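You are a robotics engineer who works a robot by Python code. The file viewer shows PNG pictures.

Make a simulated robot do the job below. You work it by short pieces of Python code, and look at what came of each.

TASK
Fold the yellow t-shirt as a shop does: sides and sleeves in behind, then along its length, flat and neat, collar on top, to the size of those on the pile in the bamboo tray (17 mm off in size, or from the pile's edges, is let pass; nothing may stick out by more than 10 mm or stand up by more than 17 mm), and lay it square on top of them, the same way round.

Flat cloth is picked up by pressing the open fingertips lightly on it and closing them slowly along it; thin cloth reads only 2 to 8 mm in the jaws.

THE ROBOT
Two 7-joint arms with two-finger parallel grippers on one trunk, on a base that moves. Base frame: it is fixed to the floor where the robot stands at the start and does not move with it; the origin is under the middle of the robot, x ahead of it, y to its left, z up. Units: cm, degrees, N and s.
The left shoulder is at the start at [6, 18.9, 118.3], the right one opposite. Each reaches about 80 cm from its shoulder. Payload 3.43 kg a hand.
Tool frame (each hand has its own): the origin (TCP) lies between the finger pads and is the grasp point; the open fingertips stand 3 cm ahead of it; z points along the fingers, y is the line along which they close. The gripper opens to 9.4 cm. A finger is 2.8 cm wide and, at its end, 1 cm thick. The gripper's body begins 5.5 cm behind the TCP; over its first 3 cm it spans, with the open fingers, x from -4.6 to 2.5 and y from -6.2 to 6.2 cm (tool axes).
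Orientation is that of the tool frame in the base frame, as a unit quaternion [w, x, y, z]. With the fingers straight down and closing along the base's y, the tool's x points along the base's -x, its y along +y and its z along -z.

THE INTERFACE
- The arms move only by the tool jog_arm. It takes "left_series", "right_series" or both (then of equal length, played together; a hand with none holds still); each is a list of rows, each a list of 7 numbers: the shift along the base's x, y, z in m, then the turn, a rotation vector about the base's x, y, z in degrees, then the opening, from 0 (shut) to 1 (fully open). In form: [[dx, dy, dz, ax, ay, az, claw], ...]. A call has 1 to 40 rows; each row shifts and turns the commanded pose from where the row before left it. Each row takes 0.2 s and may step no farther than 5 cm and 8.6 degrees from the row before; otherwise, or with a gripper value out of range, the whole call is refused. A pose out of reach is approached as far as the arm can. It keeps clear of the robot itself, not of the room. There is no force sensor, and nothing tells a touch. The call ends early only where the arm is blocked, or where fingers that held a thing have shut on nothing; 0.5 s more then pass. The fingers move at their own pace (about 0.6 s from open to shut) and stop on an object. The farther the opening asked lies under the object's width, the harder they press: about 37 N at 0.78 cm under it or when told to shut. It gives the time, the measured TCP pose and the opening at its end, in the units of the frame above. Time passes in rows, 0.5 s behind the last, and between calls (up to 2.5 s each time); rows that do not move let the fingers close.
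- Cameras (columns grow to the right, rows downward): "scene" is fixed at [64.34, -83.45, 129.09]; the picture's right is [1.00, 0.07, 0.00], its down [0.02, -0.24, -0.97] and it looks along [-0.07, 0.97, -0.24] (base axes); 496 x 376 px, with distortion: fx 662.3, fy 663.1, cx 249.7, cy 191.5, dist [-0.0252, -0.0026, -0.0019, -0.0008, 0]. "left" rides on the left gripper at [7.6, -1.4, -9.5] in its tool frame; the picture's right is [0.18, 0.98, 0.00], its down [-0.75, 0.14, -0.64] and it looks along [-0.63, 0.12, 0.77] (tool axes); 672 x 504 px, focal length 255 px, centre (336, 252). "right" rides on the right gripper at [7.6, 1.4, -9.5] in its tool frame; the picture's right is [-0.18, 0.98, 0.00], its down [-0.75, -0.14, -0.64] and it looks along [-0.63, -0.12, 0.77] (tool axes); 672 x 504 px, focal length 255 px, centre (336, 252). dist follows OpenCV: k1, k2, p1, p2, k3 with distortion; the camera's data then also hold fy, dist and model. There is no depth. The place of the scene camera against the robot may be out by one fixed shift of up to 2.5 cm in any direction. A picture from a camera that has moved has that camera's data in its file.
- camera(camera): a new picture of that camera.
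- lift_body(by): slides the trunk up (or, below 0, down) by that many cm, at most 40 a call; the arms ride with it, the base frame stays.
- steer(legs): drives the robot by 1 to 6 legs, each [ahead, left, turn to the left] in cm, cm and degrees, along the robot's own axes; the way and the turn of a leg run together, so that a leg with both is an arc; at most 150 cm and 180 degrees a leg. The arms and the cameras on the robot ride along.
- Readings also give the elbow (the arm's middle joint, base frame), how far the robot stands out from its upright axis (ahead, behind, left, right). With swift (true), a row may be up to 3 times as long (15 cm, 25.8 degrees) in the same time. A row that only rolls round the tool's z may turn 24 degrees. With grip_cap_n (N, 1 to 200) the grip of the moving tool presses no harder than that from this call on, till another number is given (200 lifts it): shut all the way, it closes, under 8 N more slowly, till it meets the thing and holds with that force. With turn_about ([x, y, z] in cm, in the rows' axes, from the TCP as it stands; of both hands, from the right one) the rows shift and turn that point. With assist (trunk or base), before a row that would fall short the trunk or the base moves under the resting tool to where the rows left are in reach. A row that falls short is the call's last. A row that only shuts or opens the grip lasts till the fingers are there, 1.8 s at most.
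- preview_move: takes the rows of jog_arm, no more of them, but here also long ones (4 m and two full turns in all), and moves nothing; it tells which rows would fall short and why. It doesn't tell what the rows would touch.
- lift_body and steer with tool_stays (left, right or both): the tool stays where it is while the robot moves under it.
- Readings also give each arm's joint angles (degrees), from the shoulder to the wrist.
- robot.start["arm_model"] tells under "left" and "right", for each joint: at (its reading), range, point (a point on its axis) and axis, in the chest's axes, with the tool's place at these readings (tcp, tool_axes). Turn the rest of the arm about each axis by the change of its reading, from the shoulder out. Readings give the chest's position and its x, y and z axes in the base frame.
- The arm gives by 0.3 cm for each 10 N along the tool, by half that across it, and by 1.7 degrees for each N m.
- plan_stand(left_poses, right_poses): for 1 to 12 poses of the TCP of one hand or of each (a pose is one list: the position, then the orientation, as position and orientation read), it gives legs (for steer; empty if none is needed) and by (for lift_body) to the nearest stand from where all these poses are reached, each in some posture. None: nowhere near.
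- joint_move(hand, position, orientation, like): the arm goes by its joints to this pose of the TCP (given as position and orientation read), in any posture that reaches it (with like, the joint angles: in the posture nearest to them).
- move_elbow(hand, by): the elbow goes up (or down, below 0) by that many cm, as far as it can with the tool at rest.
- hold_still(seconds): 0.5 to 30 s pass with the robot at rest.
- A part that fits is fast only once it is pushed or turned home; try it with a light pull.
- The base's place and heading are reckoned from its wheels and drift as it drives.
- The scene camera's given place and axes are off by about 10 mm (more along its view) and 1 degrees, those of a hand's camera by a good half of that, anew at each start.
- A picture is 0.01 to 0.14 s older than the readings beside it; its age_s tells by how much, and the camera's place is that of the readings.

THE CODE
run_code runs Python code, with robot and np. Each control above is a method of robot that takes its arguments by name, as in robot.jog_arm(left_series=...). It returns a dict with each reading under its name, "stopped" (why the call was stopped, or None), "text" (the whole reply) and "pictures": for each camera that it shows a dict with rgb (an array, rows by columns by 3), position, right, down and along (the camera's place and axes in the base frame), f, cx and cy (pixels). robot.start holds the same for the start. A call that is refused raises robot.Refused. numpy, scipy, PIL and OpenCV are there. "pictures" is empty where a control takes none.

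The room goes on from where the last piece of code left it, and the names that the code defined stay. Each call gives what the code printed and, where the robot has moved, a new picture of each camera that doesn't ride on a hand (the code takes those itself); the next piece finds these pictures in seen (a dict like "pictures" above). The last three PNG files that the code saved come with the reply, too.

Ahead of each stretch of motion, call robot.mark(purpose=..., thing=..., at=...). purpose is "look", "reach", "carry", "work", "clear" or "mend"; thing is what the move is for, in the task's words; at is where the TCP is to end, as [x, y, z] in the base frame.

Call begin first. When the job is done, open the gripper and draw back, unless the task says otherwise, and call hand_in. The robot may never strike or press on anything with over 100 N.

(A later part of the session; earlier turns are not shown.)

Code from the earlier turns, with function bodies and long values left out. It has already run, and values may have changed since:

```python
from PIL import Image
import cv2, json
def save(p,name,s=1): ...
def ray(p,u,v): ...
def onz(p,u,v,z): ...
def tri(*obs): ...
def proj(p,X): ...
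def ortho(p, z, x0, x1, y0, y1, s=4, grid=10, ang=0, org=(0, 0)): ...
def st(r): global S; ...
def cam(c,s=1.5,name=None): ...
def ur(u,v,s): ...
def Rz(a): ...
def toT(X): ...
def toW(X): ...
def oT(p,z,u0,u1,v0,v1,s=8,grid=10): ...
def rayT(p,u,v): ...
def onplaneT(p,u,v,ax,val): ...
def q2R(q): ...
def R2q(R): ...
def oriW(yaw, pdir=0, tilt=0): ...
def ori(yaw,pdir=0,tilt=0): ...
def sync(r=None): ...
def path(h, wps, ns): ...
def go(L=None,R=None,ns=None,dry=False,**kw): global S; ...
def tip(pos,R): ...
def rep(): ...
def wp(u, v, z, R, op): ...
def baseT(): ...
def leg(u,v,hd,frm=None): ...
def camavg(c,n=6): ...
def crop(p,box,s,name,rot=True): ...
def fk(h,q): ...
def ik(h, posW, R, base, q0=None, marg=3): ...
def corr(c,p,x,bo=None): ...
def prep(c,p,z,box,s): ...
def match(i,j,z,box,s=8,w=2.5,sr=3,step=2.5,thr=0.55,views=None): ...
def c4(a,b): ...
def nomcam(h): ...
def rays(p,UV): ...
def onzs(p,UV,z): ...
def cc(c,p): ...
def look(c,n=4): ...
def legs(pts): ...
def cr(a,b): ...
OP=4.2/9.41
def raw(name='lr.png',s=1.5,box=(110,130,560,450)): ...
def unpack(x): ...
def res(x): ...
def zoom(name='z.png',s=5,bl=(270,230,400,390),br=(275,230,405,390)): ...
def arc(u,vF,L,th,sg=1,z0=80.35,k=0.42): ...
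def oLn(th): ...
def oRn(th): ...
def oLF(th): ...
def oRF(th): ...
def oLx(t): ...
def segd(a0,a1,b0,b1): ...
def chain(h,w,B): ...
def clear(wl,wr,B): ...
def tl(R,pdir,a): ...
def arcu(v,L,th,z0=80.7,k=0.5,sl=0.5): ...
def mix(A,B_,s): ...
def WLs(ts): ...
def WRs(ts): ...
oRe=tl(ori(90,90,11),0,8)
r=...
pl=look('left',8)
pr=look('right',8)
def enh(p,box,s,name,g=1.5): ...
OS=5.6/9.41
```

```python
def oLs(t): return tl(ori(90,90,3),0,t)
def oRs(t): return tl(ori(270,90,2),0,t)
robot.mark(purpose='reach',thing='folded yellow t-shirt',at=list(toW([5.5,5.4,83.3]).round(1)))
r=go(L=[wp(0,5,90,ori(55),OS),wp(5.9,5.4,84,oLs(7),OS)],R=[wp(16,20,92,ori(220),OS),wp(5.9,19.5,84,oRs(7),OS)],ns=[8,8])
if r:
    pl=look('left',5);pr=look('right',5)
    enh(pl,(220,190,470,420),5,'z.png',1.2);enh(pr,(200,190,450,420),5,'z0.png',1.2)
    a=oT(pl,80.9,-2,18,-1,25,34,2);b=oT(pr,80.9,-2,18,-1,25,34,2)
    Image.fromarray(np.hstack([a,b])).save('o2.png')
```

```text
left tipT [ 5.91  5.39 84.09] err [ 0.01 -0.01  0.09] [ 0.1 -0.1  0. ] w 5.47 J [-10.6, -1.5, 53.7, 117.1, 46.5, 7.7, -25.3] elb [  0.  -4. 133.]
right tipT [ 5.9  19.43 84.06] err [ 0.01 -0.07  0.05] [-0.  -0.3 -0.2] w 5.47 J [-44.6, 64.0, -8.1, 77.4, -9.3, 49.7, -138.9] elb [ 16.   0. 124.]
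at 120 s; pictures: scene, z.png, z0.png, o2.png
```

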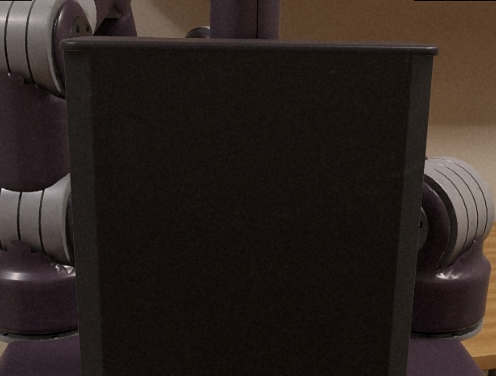

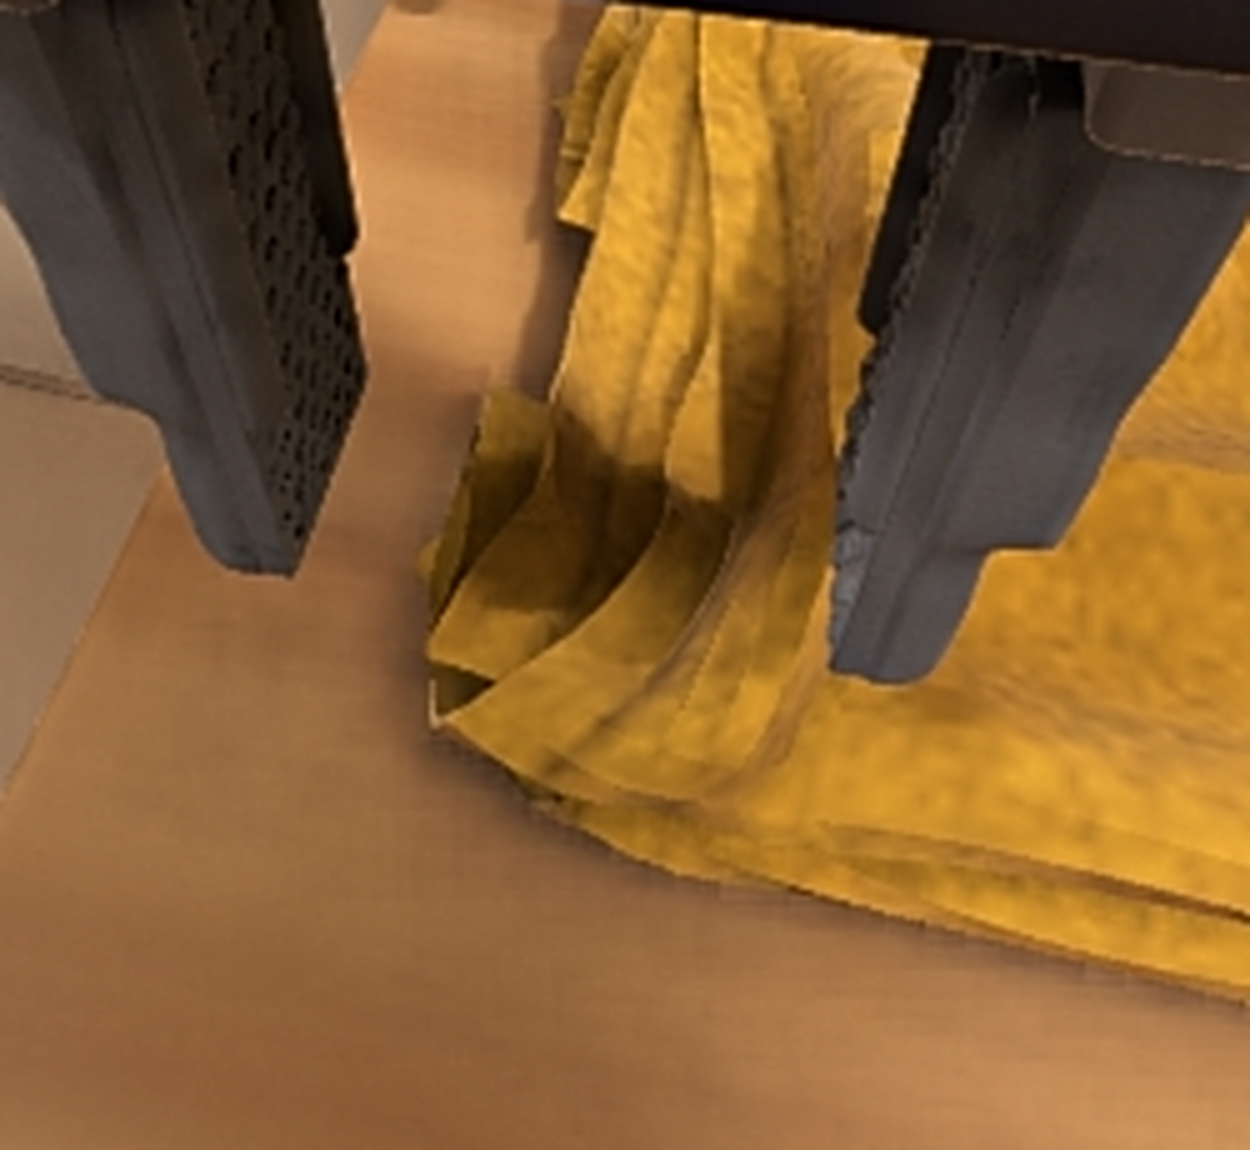

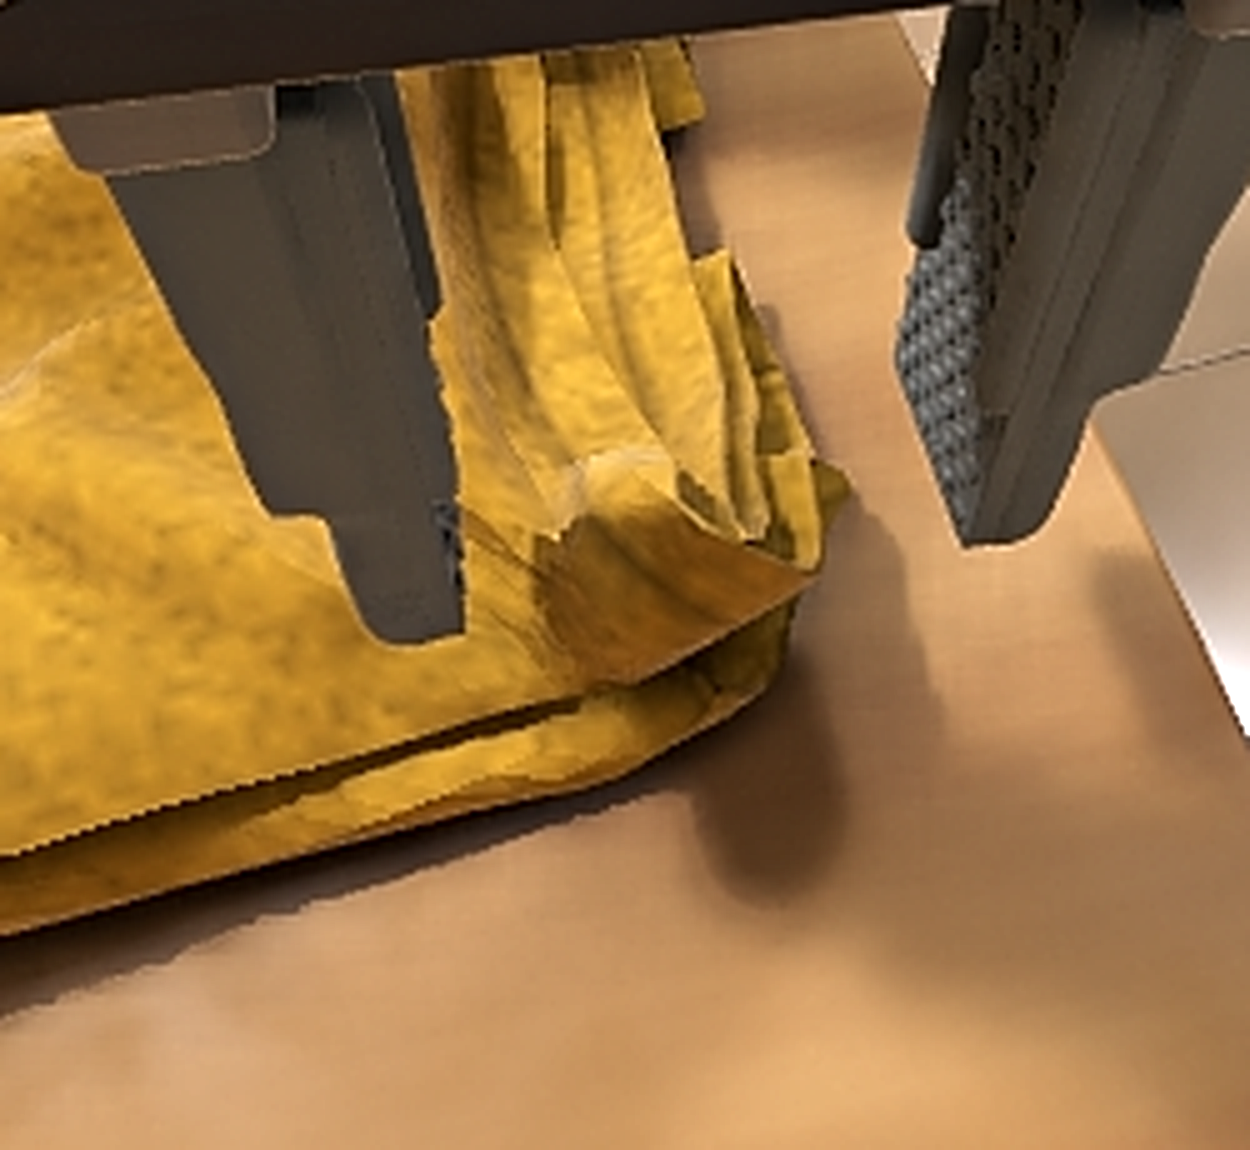

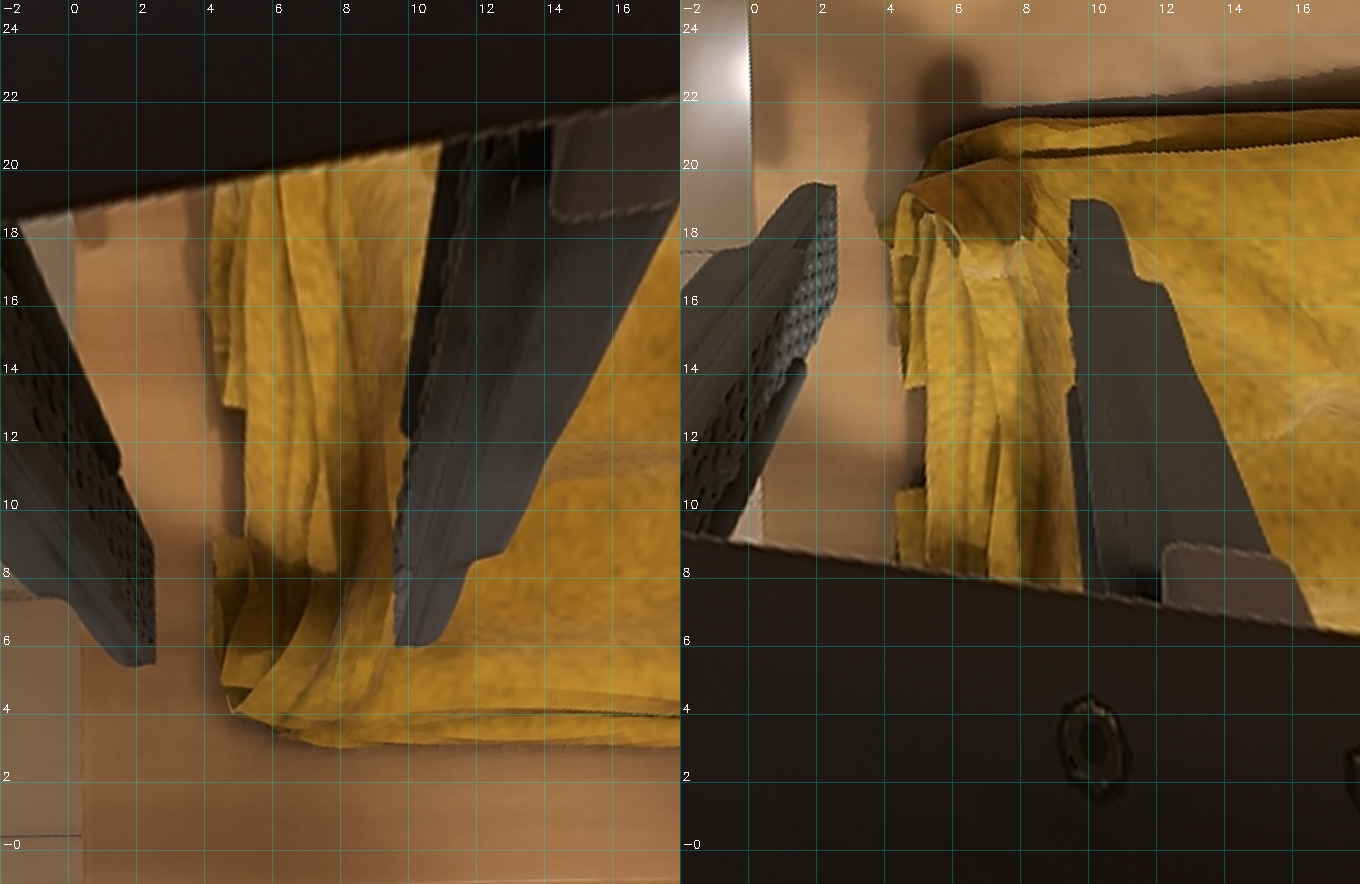

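```python
sL=np.array([6.0,5.3]);sR=np.array([6.0,19.5])
r=go(L=[wp(*sL,80.2,oLs(7),OS)],R=[wp(*sR,80.2,oRs(7),OS)],ns=[5])
if r:
    pl=look('left',3);pr=look('right',3);zoom(s=3,bl=(225,200,465,400),br=(210,200,450,400))
```

```text
left tipT [ 6.04  5.3  80.43] err [0.03 0.01 0.23] [ 0.1 -0.1  0.2] w 5.47 J [-11.0, -4.6, 69.9, 104.8, 51.7, 7.0, -30.2] elb [  0.  -4. 130.]
right tipT [ 6.03 19.45 80.4 ] err [ 0.02 -0.04  0.19] [-0.  -0.3 -0.4] w 5.47 J [-44.5, 68.0, -6.6, 75.2, -9.8, 46.4, -138.2] elb [ 15.   1. 121.]
at 122 s; pictures: scene, z.png
```

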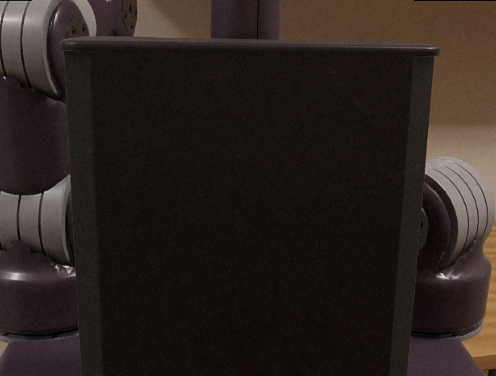

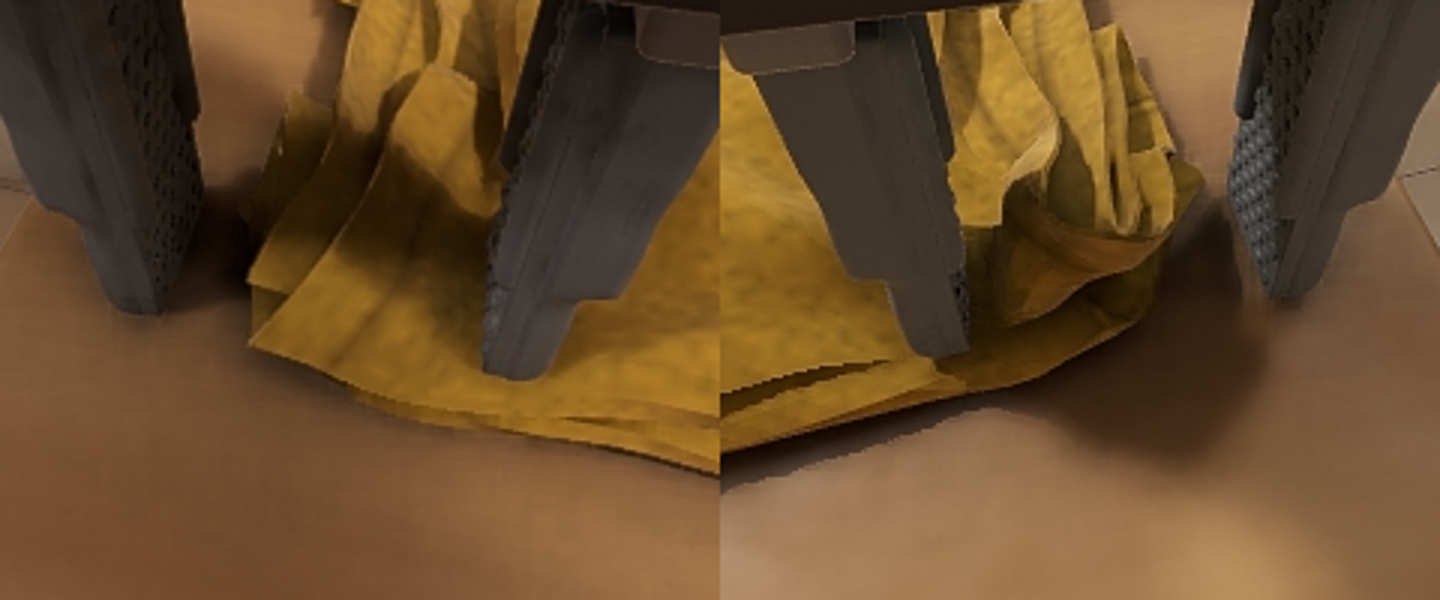

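```python
r=go(L=[wp(sL[0]+1.2,sL[1],80.1,oLs(9),3.1/9.41)],R=[wp(sR[0]+1.2,sR[1],80.1,oRs(9),3.1/9.41)],ns=[6])
if r:
    pl=look('left',3);pr=look('right',3);zoom(s=3,bl=(225,200,465,400),br=(210,200,450,400))
```

```text
left tipT [ 7.17  5.27 80.36] err [-0.04 -0.03  0.26] [-0.1 -0.4  0.1] w 3.02 J [-11.7, -7.1, 73.7, 101.7, 53.7, 9.3, -31.0] elb [  0.  -4. 129.]
right tipT [ 7.06 19.45 80.42] err [-0.13 -0.1   0.32] [ 0.  -0.2  0.1] w 3.02 J [-44.2, 67.5, -6.2, 76.0, -11.9, 46.8, -137.5] elb [ 15.   1. 121.]
at 126 s; pictures: scene, z.png
```

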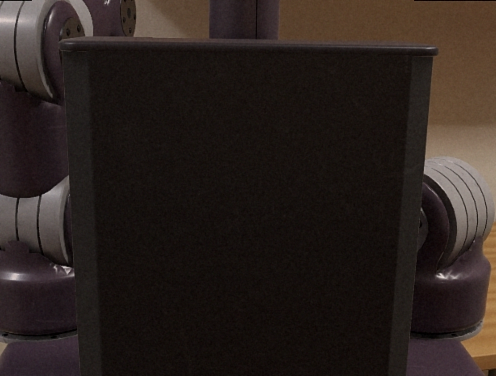

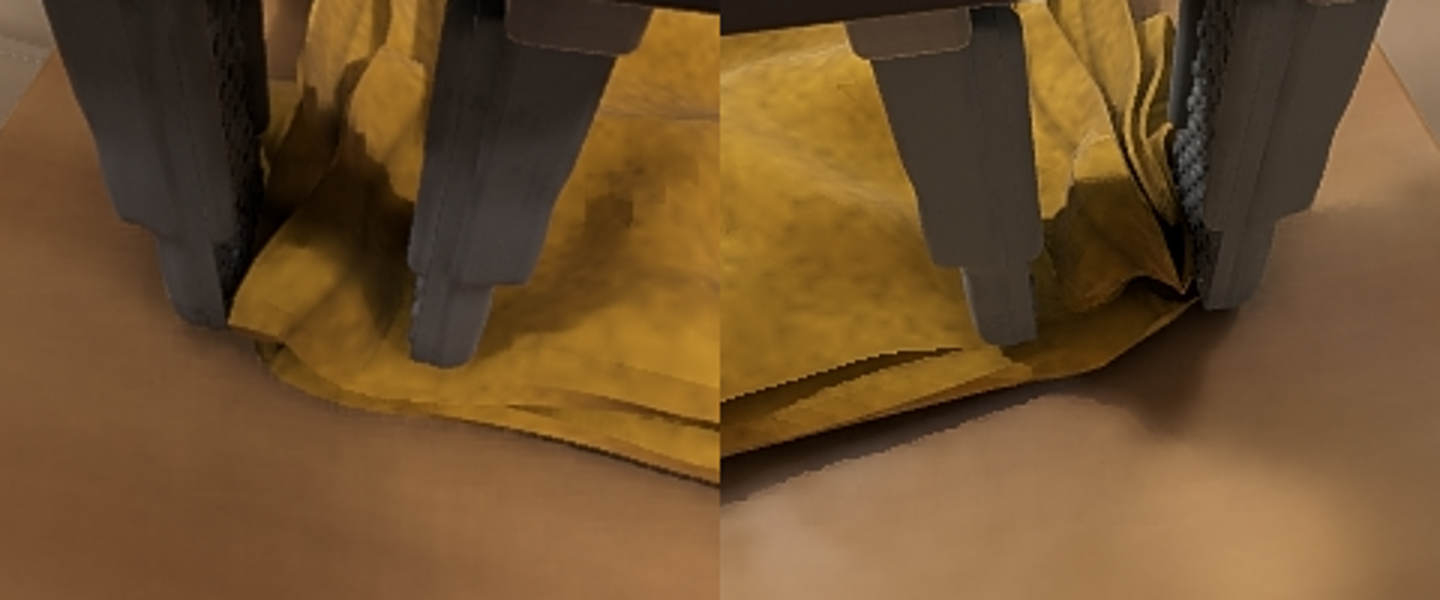

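```python
r=go(L=[wp(sL[0]+1.9,sL[1],80.05,oLs(10),1.7/9.41),wp(sL[0]+2.3,sL[1],80.05,oLs(10),0),wp(sL[0]+2.3,sL[1],80.05,oLs(10),0)],R=[wp(sR[0]+1.9,sR[1],80.05,oRs(10),1.7/9.41),wp(sR[0]+2.3,sR[1],80.05,oRs(10),0),wp(sR[0]+2.3,sR[1],80.05,oRs(10),0)],ns=[3,1,1])
if r:
    pl=look('left',3);pr=look('right',3);zoom('z0.png',s=3,bl=(225,200,465,400),br=(210,200,450,400))
    robot.mark(purpose='carry',thing='folded yellow t-shirt',at=list(toW([108,6,88]).round(1)))
    r=go(L=[wp(8.9,sL[1],84.5,oLs(6),0)],R=[wp(8.9,sR[1],84.5,oRs(6),0)],ns=[5])
    pl=look('left',3);pr=look('right',3);zoom(s=2.6,bl=(225,200,505,420),br=(170,200,450,420))
```

```text
left tipT [ 8.3   5.26 80.47] err [ 0.   -0.05  0.42] [ 0.1 -0.2  0. ] w 0.6 J [-13.4, -7.9, 74.9, 100.4, 55.1, 9.9, -30.6] elb [  1.  -5. 129.]
right tipT [ 8.15 19.41 80.51] err [-0.12 -0.13  0.46] [-0.1 -0.   0.3] w 0.43 J [-43.5, 66.6, -5.8, 77.2, -13.0, 46.5, -137.5] elb [ 16.   1. 122.]
left tipT [ 8.99  5.29 84.62] err [0.07 0.02 0.12] [ 0.  -0.2 -0.1] w 0.58 J [-18.5, 6.6, 42.1, 121.6, 44.0, 5.6, -15.2] elb [  3.  -3. 134.]
right tipT [ 8.96 19.44 84.52] err [ 0.07 -0.05  0.02] [ 0.2 -0.2 -0.3] w 0.43 J [-41.4, 59.0, -5.5, 83.4, -9.1, 44.9, -141.7] elb [ 17.   1. 125.]
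at 131 s; pictures: scene, z0.png, z.png
```

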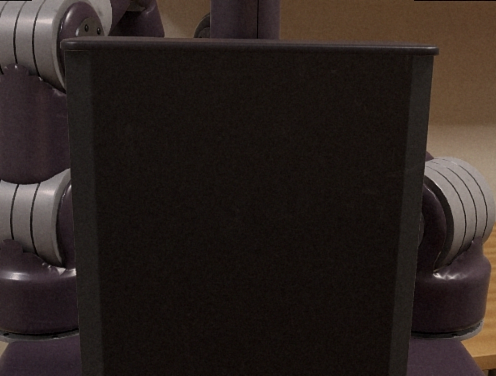

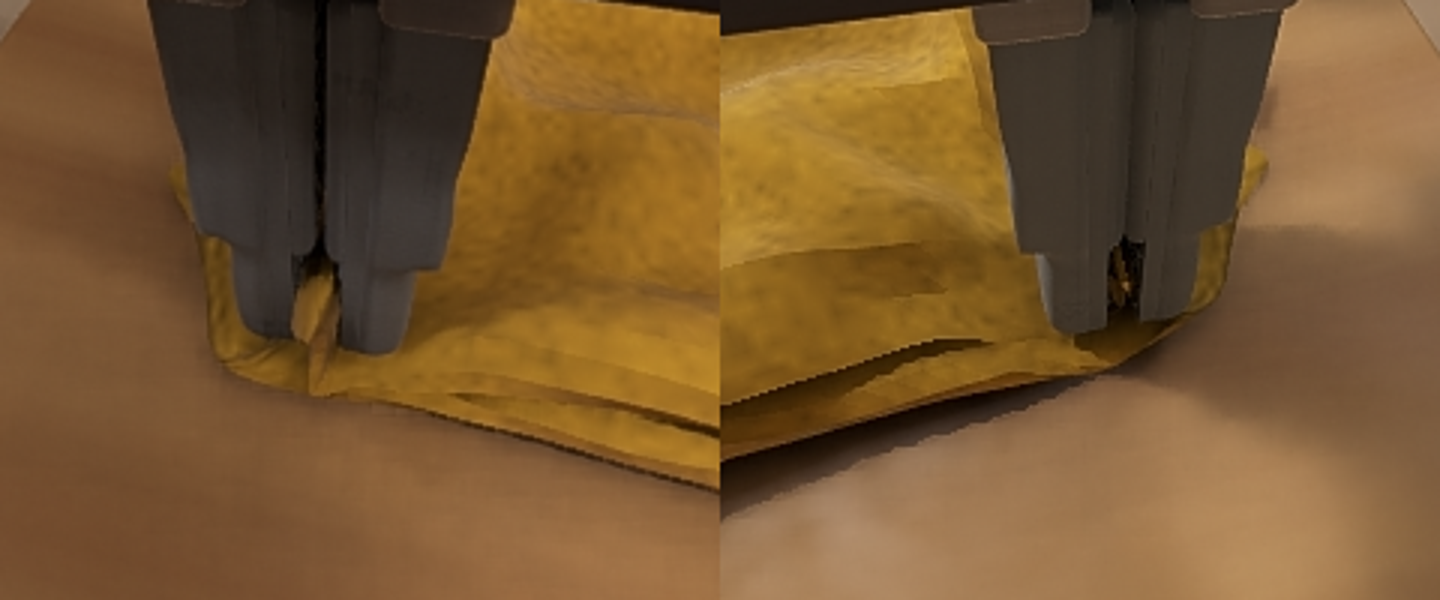

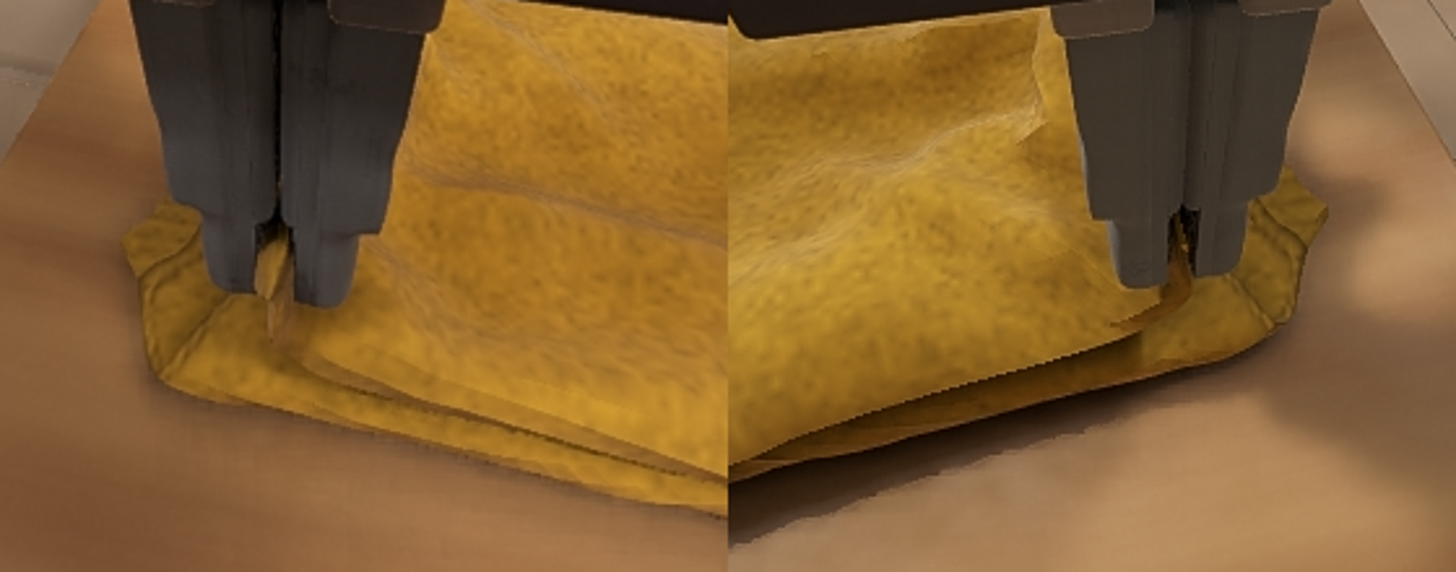

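```python
def ikb(h,w,B,q0,marg=2):
    e,q,pts=ik(h,w[0],w[1],B,q0=np.array(q0,float),marg=marg)
    return e,q,np.vstack([pts[1:],toT(w[0]+w[1].apply([0,0,-6]))])
def sd(A,C):
    t=np.linspace(0,1,9)[:,None]
    a=np.vstack([A[i]+(A[i+1]-A[i])*t for i in range(6)]);c=np.vstack([C[i]+(C[i+1]-C[i])*t for i in range(6)])
    return np.linalg.norm(a[:,None]-c[None],axis=2).min()
import itertools,time
t0=time.time();RES=[]
for tau,phi in((50,0),(50,15),(60,15),(60,28),(70,28)):
    wl=wp(0.5,5.6,80.6,ori(90+phi,phi,tau),1);wr=wp(0.5,19.4,80.6,ori(270+phi,phi,tau),1)
    best=[]
    for bu,bv,hd,bz in itertools.product((-42,-32,-22),(-26,-16),(70,90),(110,122)):
        B=(bu,bv,hd,bz)
        er,qr,C=ikb('right',wr,B,[0,60,15,80,-70,45,-130])
        if er>0.15: continue
        el,ql,A=ikb('left',wl,B,[-50,50,20,80,50,20,0])
        if el>0.15: continue
        best.append((round(sd(A,C),1),B,ql.round(0).tolist(),qr.round(0).tolist()))
    print(tau,phi,len(best))
    for b in sorted(best,reverse=True)[:5]:print('   ',b)
print(time.time()-t0)
```

```text
50 0 16
    (np.float64(13.8), (-42, -16, 90, 122), [-70.0, 74.0, 49.0, 19.0, 124.0, 18.0, -48.0], [11.0, 62.0, 40.0, 83.0, -104.0, 51.0, -84.0])
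    (np.float64(13.5), (-32, -26, 90, 122), [-52.0, 65.0, 54.0, 34.0, 118.0, 32.0, -58.0], [-6.0, 74.0, 22.0, 73.0, -74.0, 52.0, -105.0])
    (np.float64(13.5), (-42, -26, 90, 122), [-59.0, 89.0, 25.0, 22.0, 93.0, 23.0, -25.0], [8.0, 73.0, 23.0, 71.0, -87.0, 49.0, -106.0])
    (np.float64(13.2), (-42, -26, 90, 110), [-59.0, 60.0, 37.0, 39.0, 94.0, 23.0, -25.0], [8.0, 52.0, 23.0, 88.0, -84.0, 50.0, -112.0])
    (np.float64(13.1), (-32, -16, 90, 122), [-65.0, 60.0, 51.0, 57.0, 148.0, 39.0, -81.0], [-9.0, 62.0, 39.0, 84.0, -86.0, 49.0, -83.0])
50 15 18
    (np.float64(13.5), (-42, -26, 90, 122), [-64.0, 83.0, 39.0, 15.0, 126.0, 10.0, -43.0], [10.0, 66.0, 33.0, 76.0, -111.0, 48.0, -96.0])
    (np.float64(13.5), (-42, -26, 90, 110), [-64.0, 52.0, 59.0, 20.0, 94.0, 8.0, -11.0], [10.0, 44.0, 32.0, 94.0, -107.0, 47.0, -102.0])
    (np.float64(13.4), (-32, -26, 90, 110), [-58.0, 33.0, 64.0, 54.0, 147.0, 24.0, -70.0], [-6.0, 45.0, 30.0, 96.0, -91.0, 49.0, -101.0])
    (np.float64(13.3), (-32, -26, 90, 122), [-58.0, 65.0, 43.0, 54.0, 156.0, 33.0, -81.0], [-6.0, 67.0, 32.0, 78.0, -95.0, 50.0, -95.0])
    (np.float64(13.2), (-42, -26, 70, 122), [-50.0, 68.0, 68.0, 4.0, 158.0, 11.0, -71.0], [-13.0, 76.0, 21.0, 66.0, -97.0, 46.0, -112.0])
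60 15 0
60 28 5
    (np.float64(12.6), (-42, -26, 90, 122), [-70.0, 88.0, 21.0, 40.0, 13.0, -30.0, 83.0], [11.0, 52.0, 83.0, 33.0, -122.0, 53.0, -102.0])
    (np.float64(12.4), (-42, -26, 90, 110), [-70.0, 61.0, 31.0, 58.0, 13.0, -30.0, 82.0], [11.0, 24.0, 77.0, 67.0, -122.0, 53.0, -102.0])
    (np.float64(10.6), (-42, -26, 70, 122), [-56.0, 78.0, 33.0, 50.0, 18.0, -41.0, 83.0], [-13.0, 68.0, 48.0, 50.0, -118.0, 53.0, -104.0])
    (np.float64(10.1), (-42, -16, 70, 110), [-70.0, 48.0, 45.0, 67.0, 37.0, -43.0, 76.0], [-10.0, 13.0, 92.0, 63.0, -121.0, 53.0, -102.0])
    (np.float64(9.9), (-42, -26, 70, 110), [-56.0, 51.0, 40.0, 67.0, 19.0, -39.0, 82.0], [-13.0, 46.0, 42.0, 78.0, -118.0, 53.0, -104.0])
70 28 0
6.3064820766448975
at 131 s; pictures: none, as the robot has not moved
```

```python
robot.mark(purpose='mend',thing='hem of the yellow t-shirt',at=list(toW([9.4,5.2,84.5]).round(1)))
pts=[(12.3,90.5),(17.5,95.2),(14.6,92.3),(11.2,87.2),(9.9,84.0),(9.4,81.8)]
vs=[(5.3,19.6),(5.25,19.8),(5.2,19.9),(5.2,19.95),(5.2,19.95),(5.2,19.95)]
WL=[wp(u,v[0],z,tl(ori(90,90,6),0,8),0) for (u,z),v in zip(pts,vs)];WR=[wp(u,v[1],z,tl(ori(268,90,1),0,2),0) for (u,z),v in zip(pts,vs)]
WL[-1]=wp(9.4,5.2,81.8,oLs(2),0);WR[-1]=wp(9.4,19.95,81.8,oRs(2),0)
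r=go(L=WL,R=WR,ns=[3,3,3,3,3,3])
if r:
    pl=look('left',3);pr=look('right',3);raw(box=(0,130,672,504),s=1.1)
    a=oT(pl,80.9,-2,32,-2,28,22,2);b=oT(pr,80.9,-2,32,-2,28,22,2)
    Image.fromarray(np.hstack([a,b])).save('o2.png')
```

```text
left tipT [ 9.47  5.17 82.01] err [ 0.07 -0.02  0.21] [ 0.1 -0.1  0.3] w 0.58 J [-22.9, 17.7, 35.4, 122.9, 36.9, 0.2, -3.9] elb [  6.  -1. 132.]
right tipT [ 9.41 19.9  81.82] err [ 0.01 -0.05  0.02] [ 0.  -0.3 -0.2] w 0.43 J [-39.0, 62.4, -7.6, 85.9, -4.7, 38.8, -146.9] elb [ 18.   2. 124.]
at 135 s; pictures: scene, lr.png, o2.png
```

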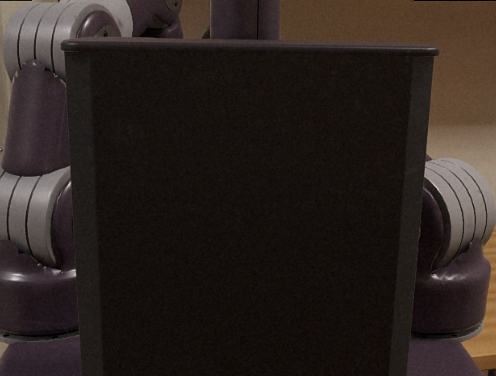

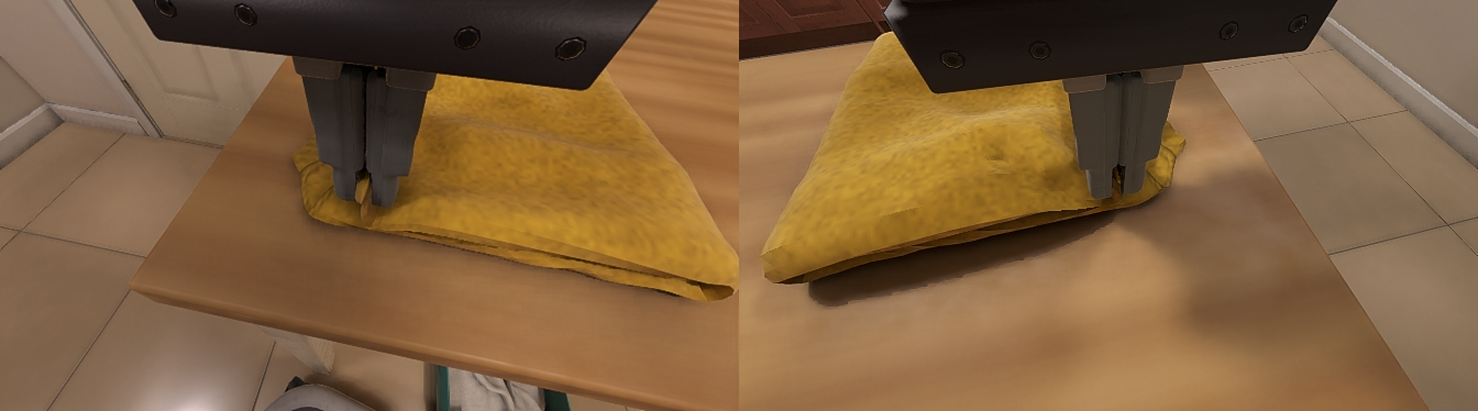

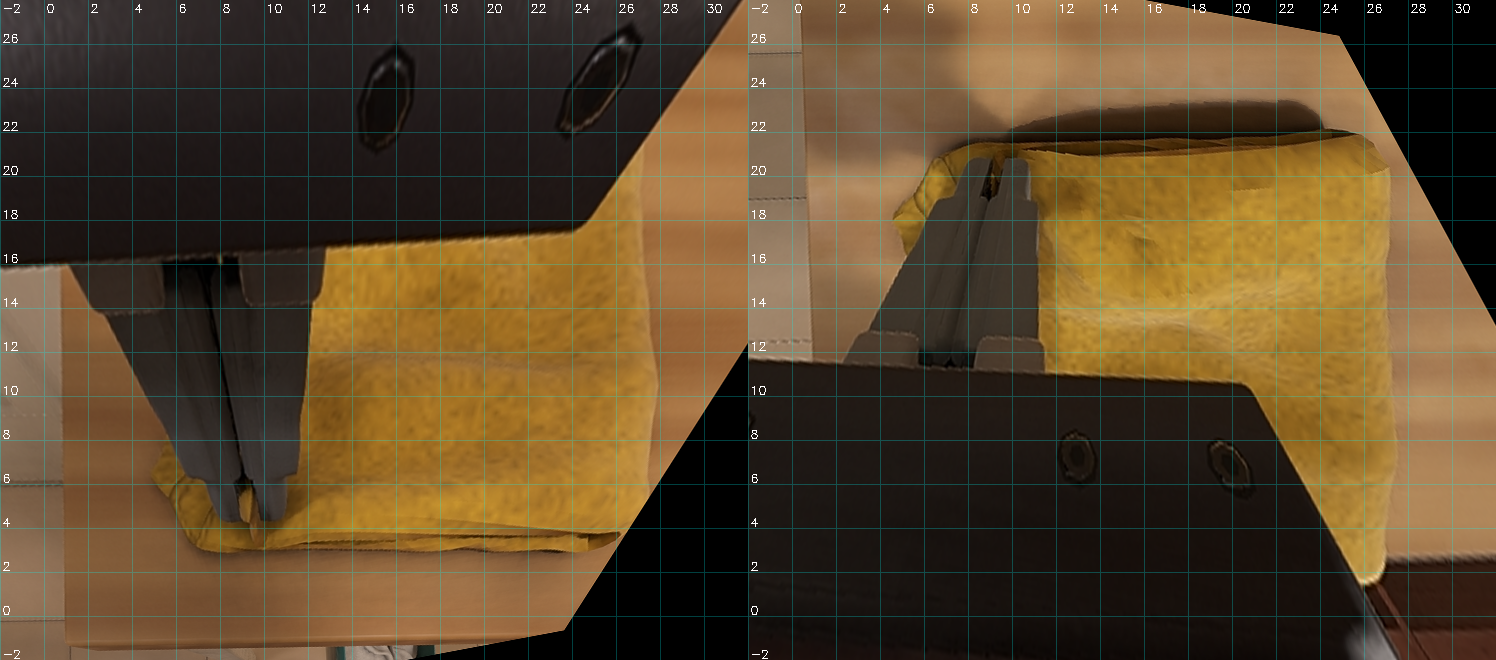

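```python
robot.mark(purpose='work',thing='folded yellow t-shirt, slide over the table edge',at=list(toW([0.7,5.2,83.3]).round(1)))
oLd=ori(90,90,4);oRd=ori(270,90,4)
go(L=[wp(9.4,5.2,80.3,oLd,0),wp(0.6,5.2,80.3,oLd,0)],R=[wp(9.4,19.95,80.3,oRd,0),wp(0.6,19.95,80.3,oRd,0)],ns=[2,8],dry=True)
r=go(L=[wp(9.4,5.2,80.3,oLd,0),wp(5.6,5.2,80.3,oLd,0)],R=[wp(9.4,19.95,80.3,oRd,0),wp(5.6,19.95,80.3,oRd,0)],ns=[3,5])
if r:
    pl=look('left',3);pr=look('right',3);raw(box=(0,130,672,504),s=1.1)
    a=oT(pl,80.9,-6,28,-2,28,22,2);b=oT(pr,80.9,-6,28,-2,28,22,2)
    Image.fromarray(np.hstack([a,b])).save('o2.png')
```

```text
preview: every row is in reach
left tipT [ 9.36  5.23 82.02] err [3.47 1.2  1.72] [-0.2 -2.   0.2] w 0.58 J [-22.9, 19.9, 31.8, 124.9, 37.0, -0.4, -3.9] elb [  6.  -0. 132.]
right tipT [ 9.47 19.9  81.83] err [3.54 1.21 1.54] [-1.3 -2.8 -0.3] w 0.43 J [-39.0, 62.2, -7.6, 86.0, -4.7, 38.9, -147.0] elb [ 18.   2. 124.]
STOPPED stopped in row 1 (left hand): the arm was blocked (arm near the other arm); the commanded pose is now the measured one t: 136.1
left_position: [46.55, 0.38, 85.01]
left_orientation: [-0.029, 0.81, -0.586, -0.013]
left_gripper_width: 0.58
left_joint angles: [-22.9, 19.9, 31.8, 124.9, 37.0, -0.4, -3.9]
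left_elbow: [45.11, -5.9, 132.41]
right_position: [42.07, 14.42, 84.83]
right_orientation: [-0.002, 0.589, 0.808, 0.026]
right_gripper_width: 0.43
right_joint angles: [-39.0, 62.2, -7.6, 86.0, -4.7, 38.9, -147.0]
right_elbow: [56.09, -0.11, 124.11]
left joints allow a turn about the tool's z of: [30.0, -300.0]
right joints allow a turn about the tool's z of: [320.0, -20.0]
trunk travel left (down, up): [-67.6, 31.4]
robot x, y, heading: [59.58, -28.3, 98.3]
stands out: [55.0, 25.0, 28.0, 28.0]
chest position: [59.43, -28.31, 110.29]
chest axes: [[-0.142, 0.9899, -0.0015], [-0.9899, -0.142, -0.0007], [-0.0009, 0.0014, 1.0]]
stopped in row 1 (left hand): the arm was blocked (arm near the other arm); the commanded pose is now the measured one
at 137 s; pictures: scene, lr.png, o2.png
```

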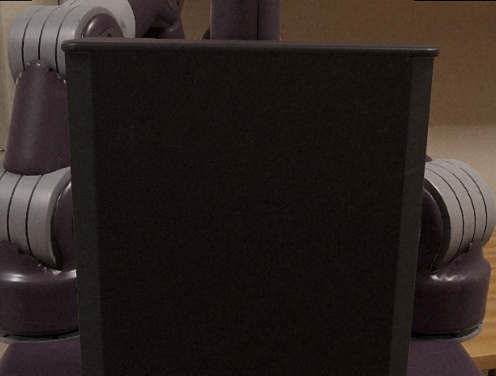

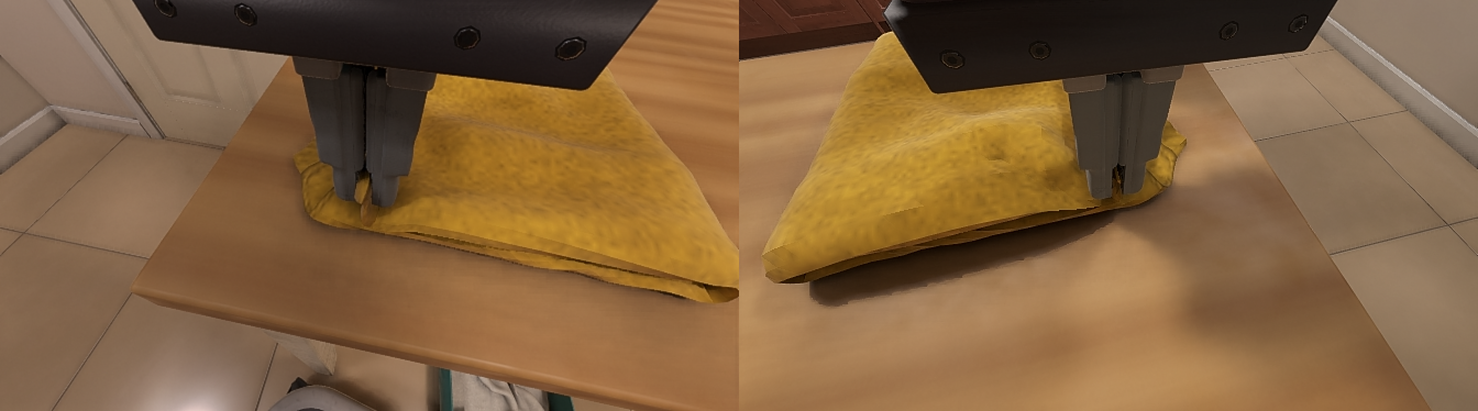

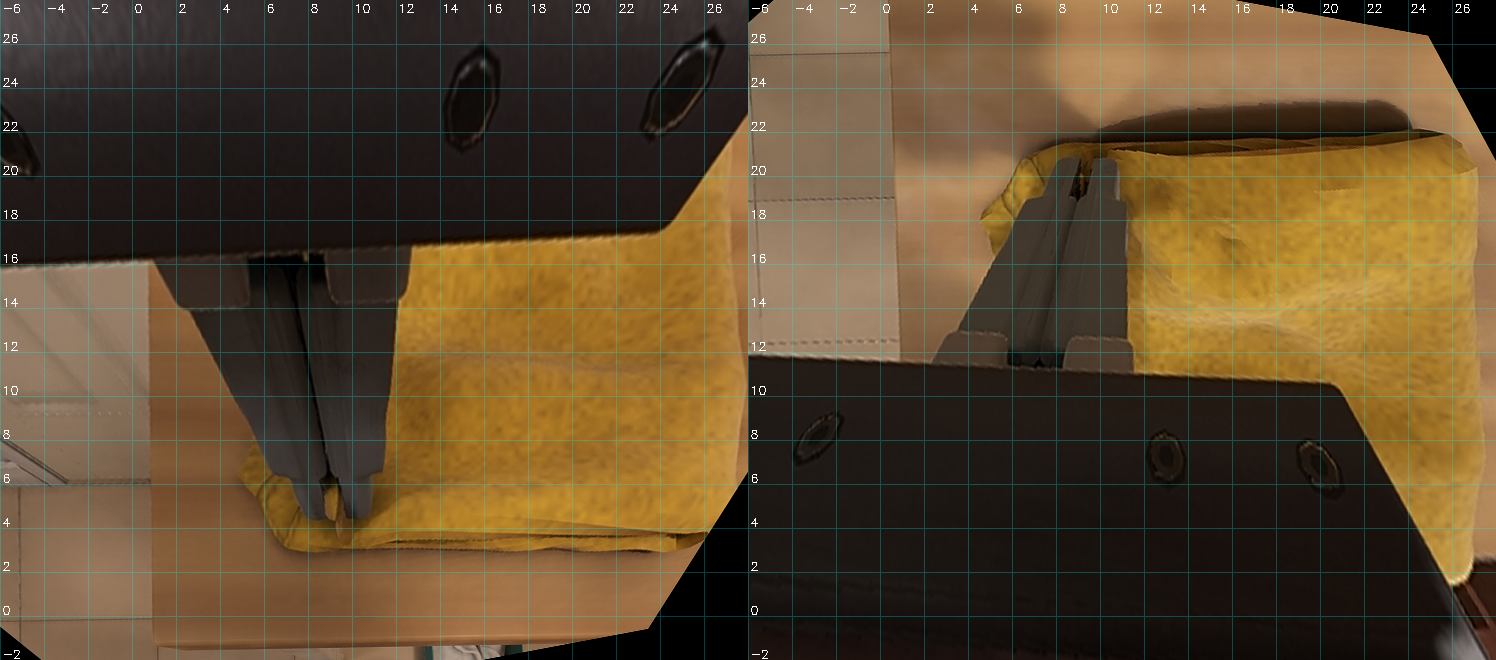

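```python
oLd=tl(ori(90,90,5),0,9);oRd=tl(ori(270,90,2),0,0)
r=go(L=[wp(9.3,5.2,81.8,oLd,0),wp(9.3,5.2,80.3,oLd,0),wp(5.6,5.2,80.3,oLd,0)],R=[wp(9.4,19.95,81.6,oRd,0),wp(9.4,19.95,80.25,oRd,0),wp(5.7,19.95,80.25,oRd,0)],ns=[3,2,5])
if r:
    pl=look('left',3);pr=look('right',3);raw(box=(0,130,672,504),s=1.1)
    a=oT(pl,80.9,-6,28,-2,28,22,2);b=oT(pr,80.9,-6,28,-2,28,22,2)
    Image.fromarray(np.hstack([a,b])).save('o2.png')
```

```text
left tipT [ 5.7   5.22 80.54] err [0.09 0.04 0.24] [0.3 0.  0.1] w 0.58 J [-8.9, -16.1, 81.5, 100.4, 48.5, 9.2, -28.3] elb [ -1.  -6. 129.]
right tipT [ 5.74 19.89 80.67] err [ 0.03 -0.06  0.42] [ 0.2 -0.4 -0.2] w 0.43 J [-41.9, 66.4, -8.1, 80.1, -2.4, 40.1, -145.9] elb [ 16.   2. 122.]
at 142 s; pictures: scene, lr.png, o2.png
```

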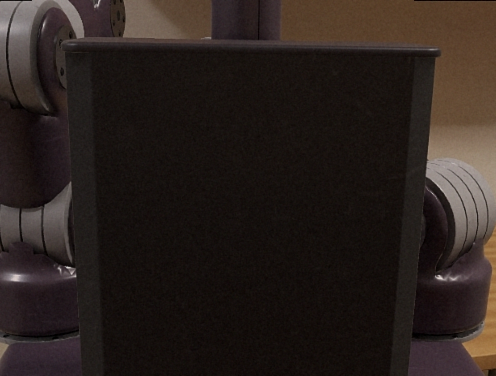

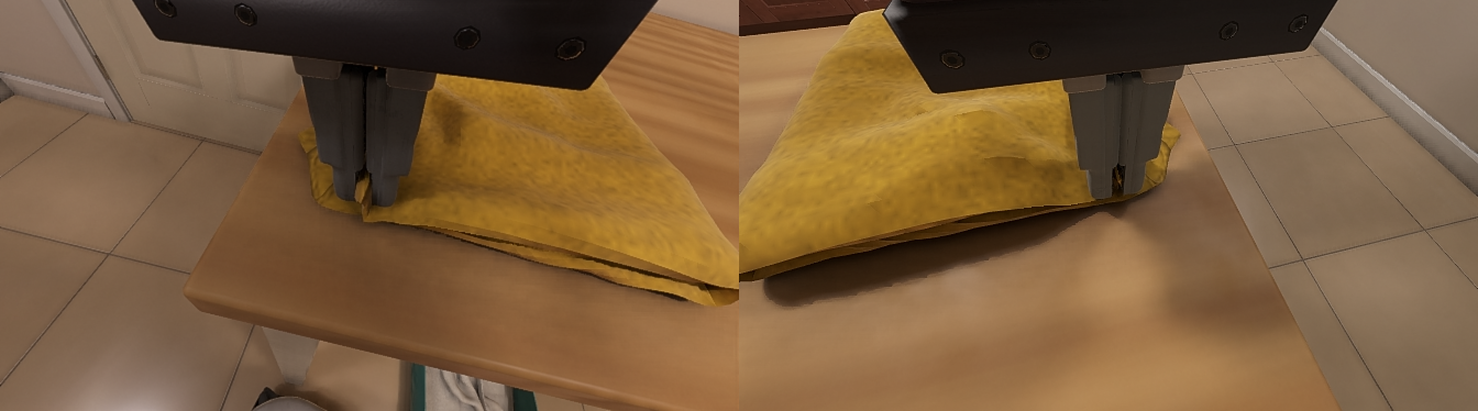

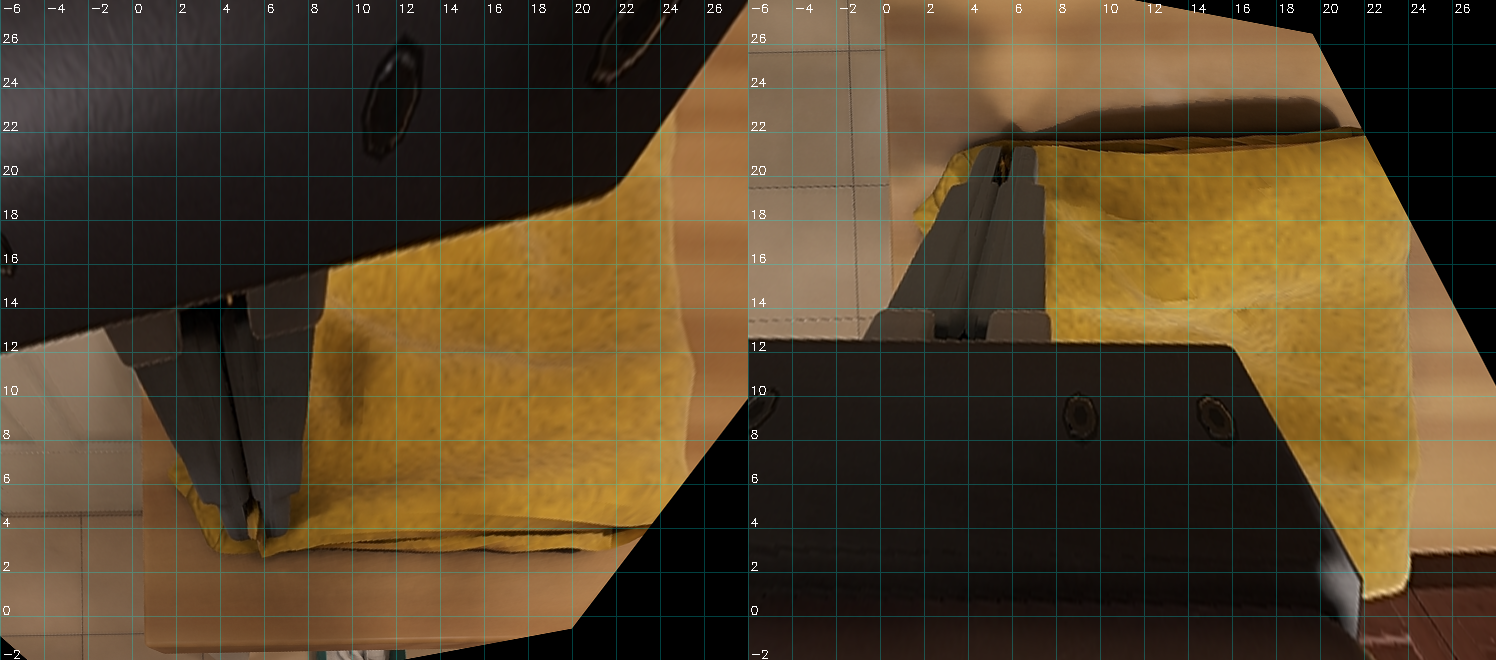

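```python
oLd2=tl(ori(90,90,5),0,4);oRd2=tl(ori(270,90,4),0,0)
r=go(L=[wp(0.5,5.2,80.3,oLd2,0)],R=[wp(0.5,19.95,80.35,oRd2,0)],ns=[6])
if r and not r['stopped']:
    pl=look('left',3);pr=look('right',3);zoom('z0.png',s=3,bl=(225,200,465,400),br=(210,200,450,400))
    robot.mark(purpose='clear',thing='hem of the yellow t-shirt',at=list(toW([-2,5.2,89]).round(1)))
    oRd3=ori(270,90,9);oLd3=tl(ori(90,90,9),0,2)
    r=go(L=[wp(0.5,5.2,81.5,oLd2,0),wp(0.5,5.2,81.9,oLd2,2.6/9.41),wp(-2.3,5.2,82.3,oLd3,3.2/9.41),wp(-2.3,5.2,85,oLd3,6/9.41)],
         R=[wp(0.5,19.95,81.5,oRd2,0),wp(0.5,19.95,81.9,oRd2,2.6/9.41),wp(-2.3,19.95,82.3,oRd3,3.2/9.41),wp(-2.3,19.95,85,oRd3,6/9.41)],ns=[2,3,4,3])
    pl=look('left',5);pr=look('right',5);zoom(s=2.8,bl=(225,200,485,420),br=(190,200,450,420))
    a=oT(pl,80.5,-10,24,-2,28,22,2);b=oT(pr,80.5,-10,24,-2,28,22,2)
    Image.fromarray(np.hstack([a,b])).save('o2.png')
```

```text
left tipT [ 0.65  5.26 80.54] err [0.11 0.09 0.24] [ 0.2 -0.3 -0.1] w 0.58 J [-0.5, -9.7, 72.8, 107.9, 46.6, 4.7, -35.9] elb [ -3.  -4. 130.]
right tipT [ 0.59 19.93 80.73] err [0.08 0.01 0.38] [-0.1 -0.2 -0.1] w 0.43 J [-47.0, 70.7, -9.2, 71.6, -3.6, 44.1, -140.3] elb [ 14.   1. 120.]
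left tipT [-2.31  5.19 84.96] err [-0.02 -0.02 -0.04] [ 0.1 -0.2 -0.1] w 5.98 J [4.3, -13.1, 59.7, 122.8, 42.0, 1.9, -36.3] elb [ -4.  -7. 134.]
right tipT [-2.36 19.98 85.02] err [-0.07  0.01  0.02] [-0.  -0.  -0.1] w 5.98 J [-50.8, 66.0, -9.7, 72.9, -8.4, 44.3, -133.3] elb [ 13.  -1. 123.]
at 146 s; pictures: scene, z0.png, z.png, o2.png
```

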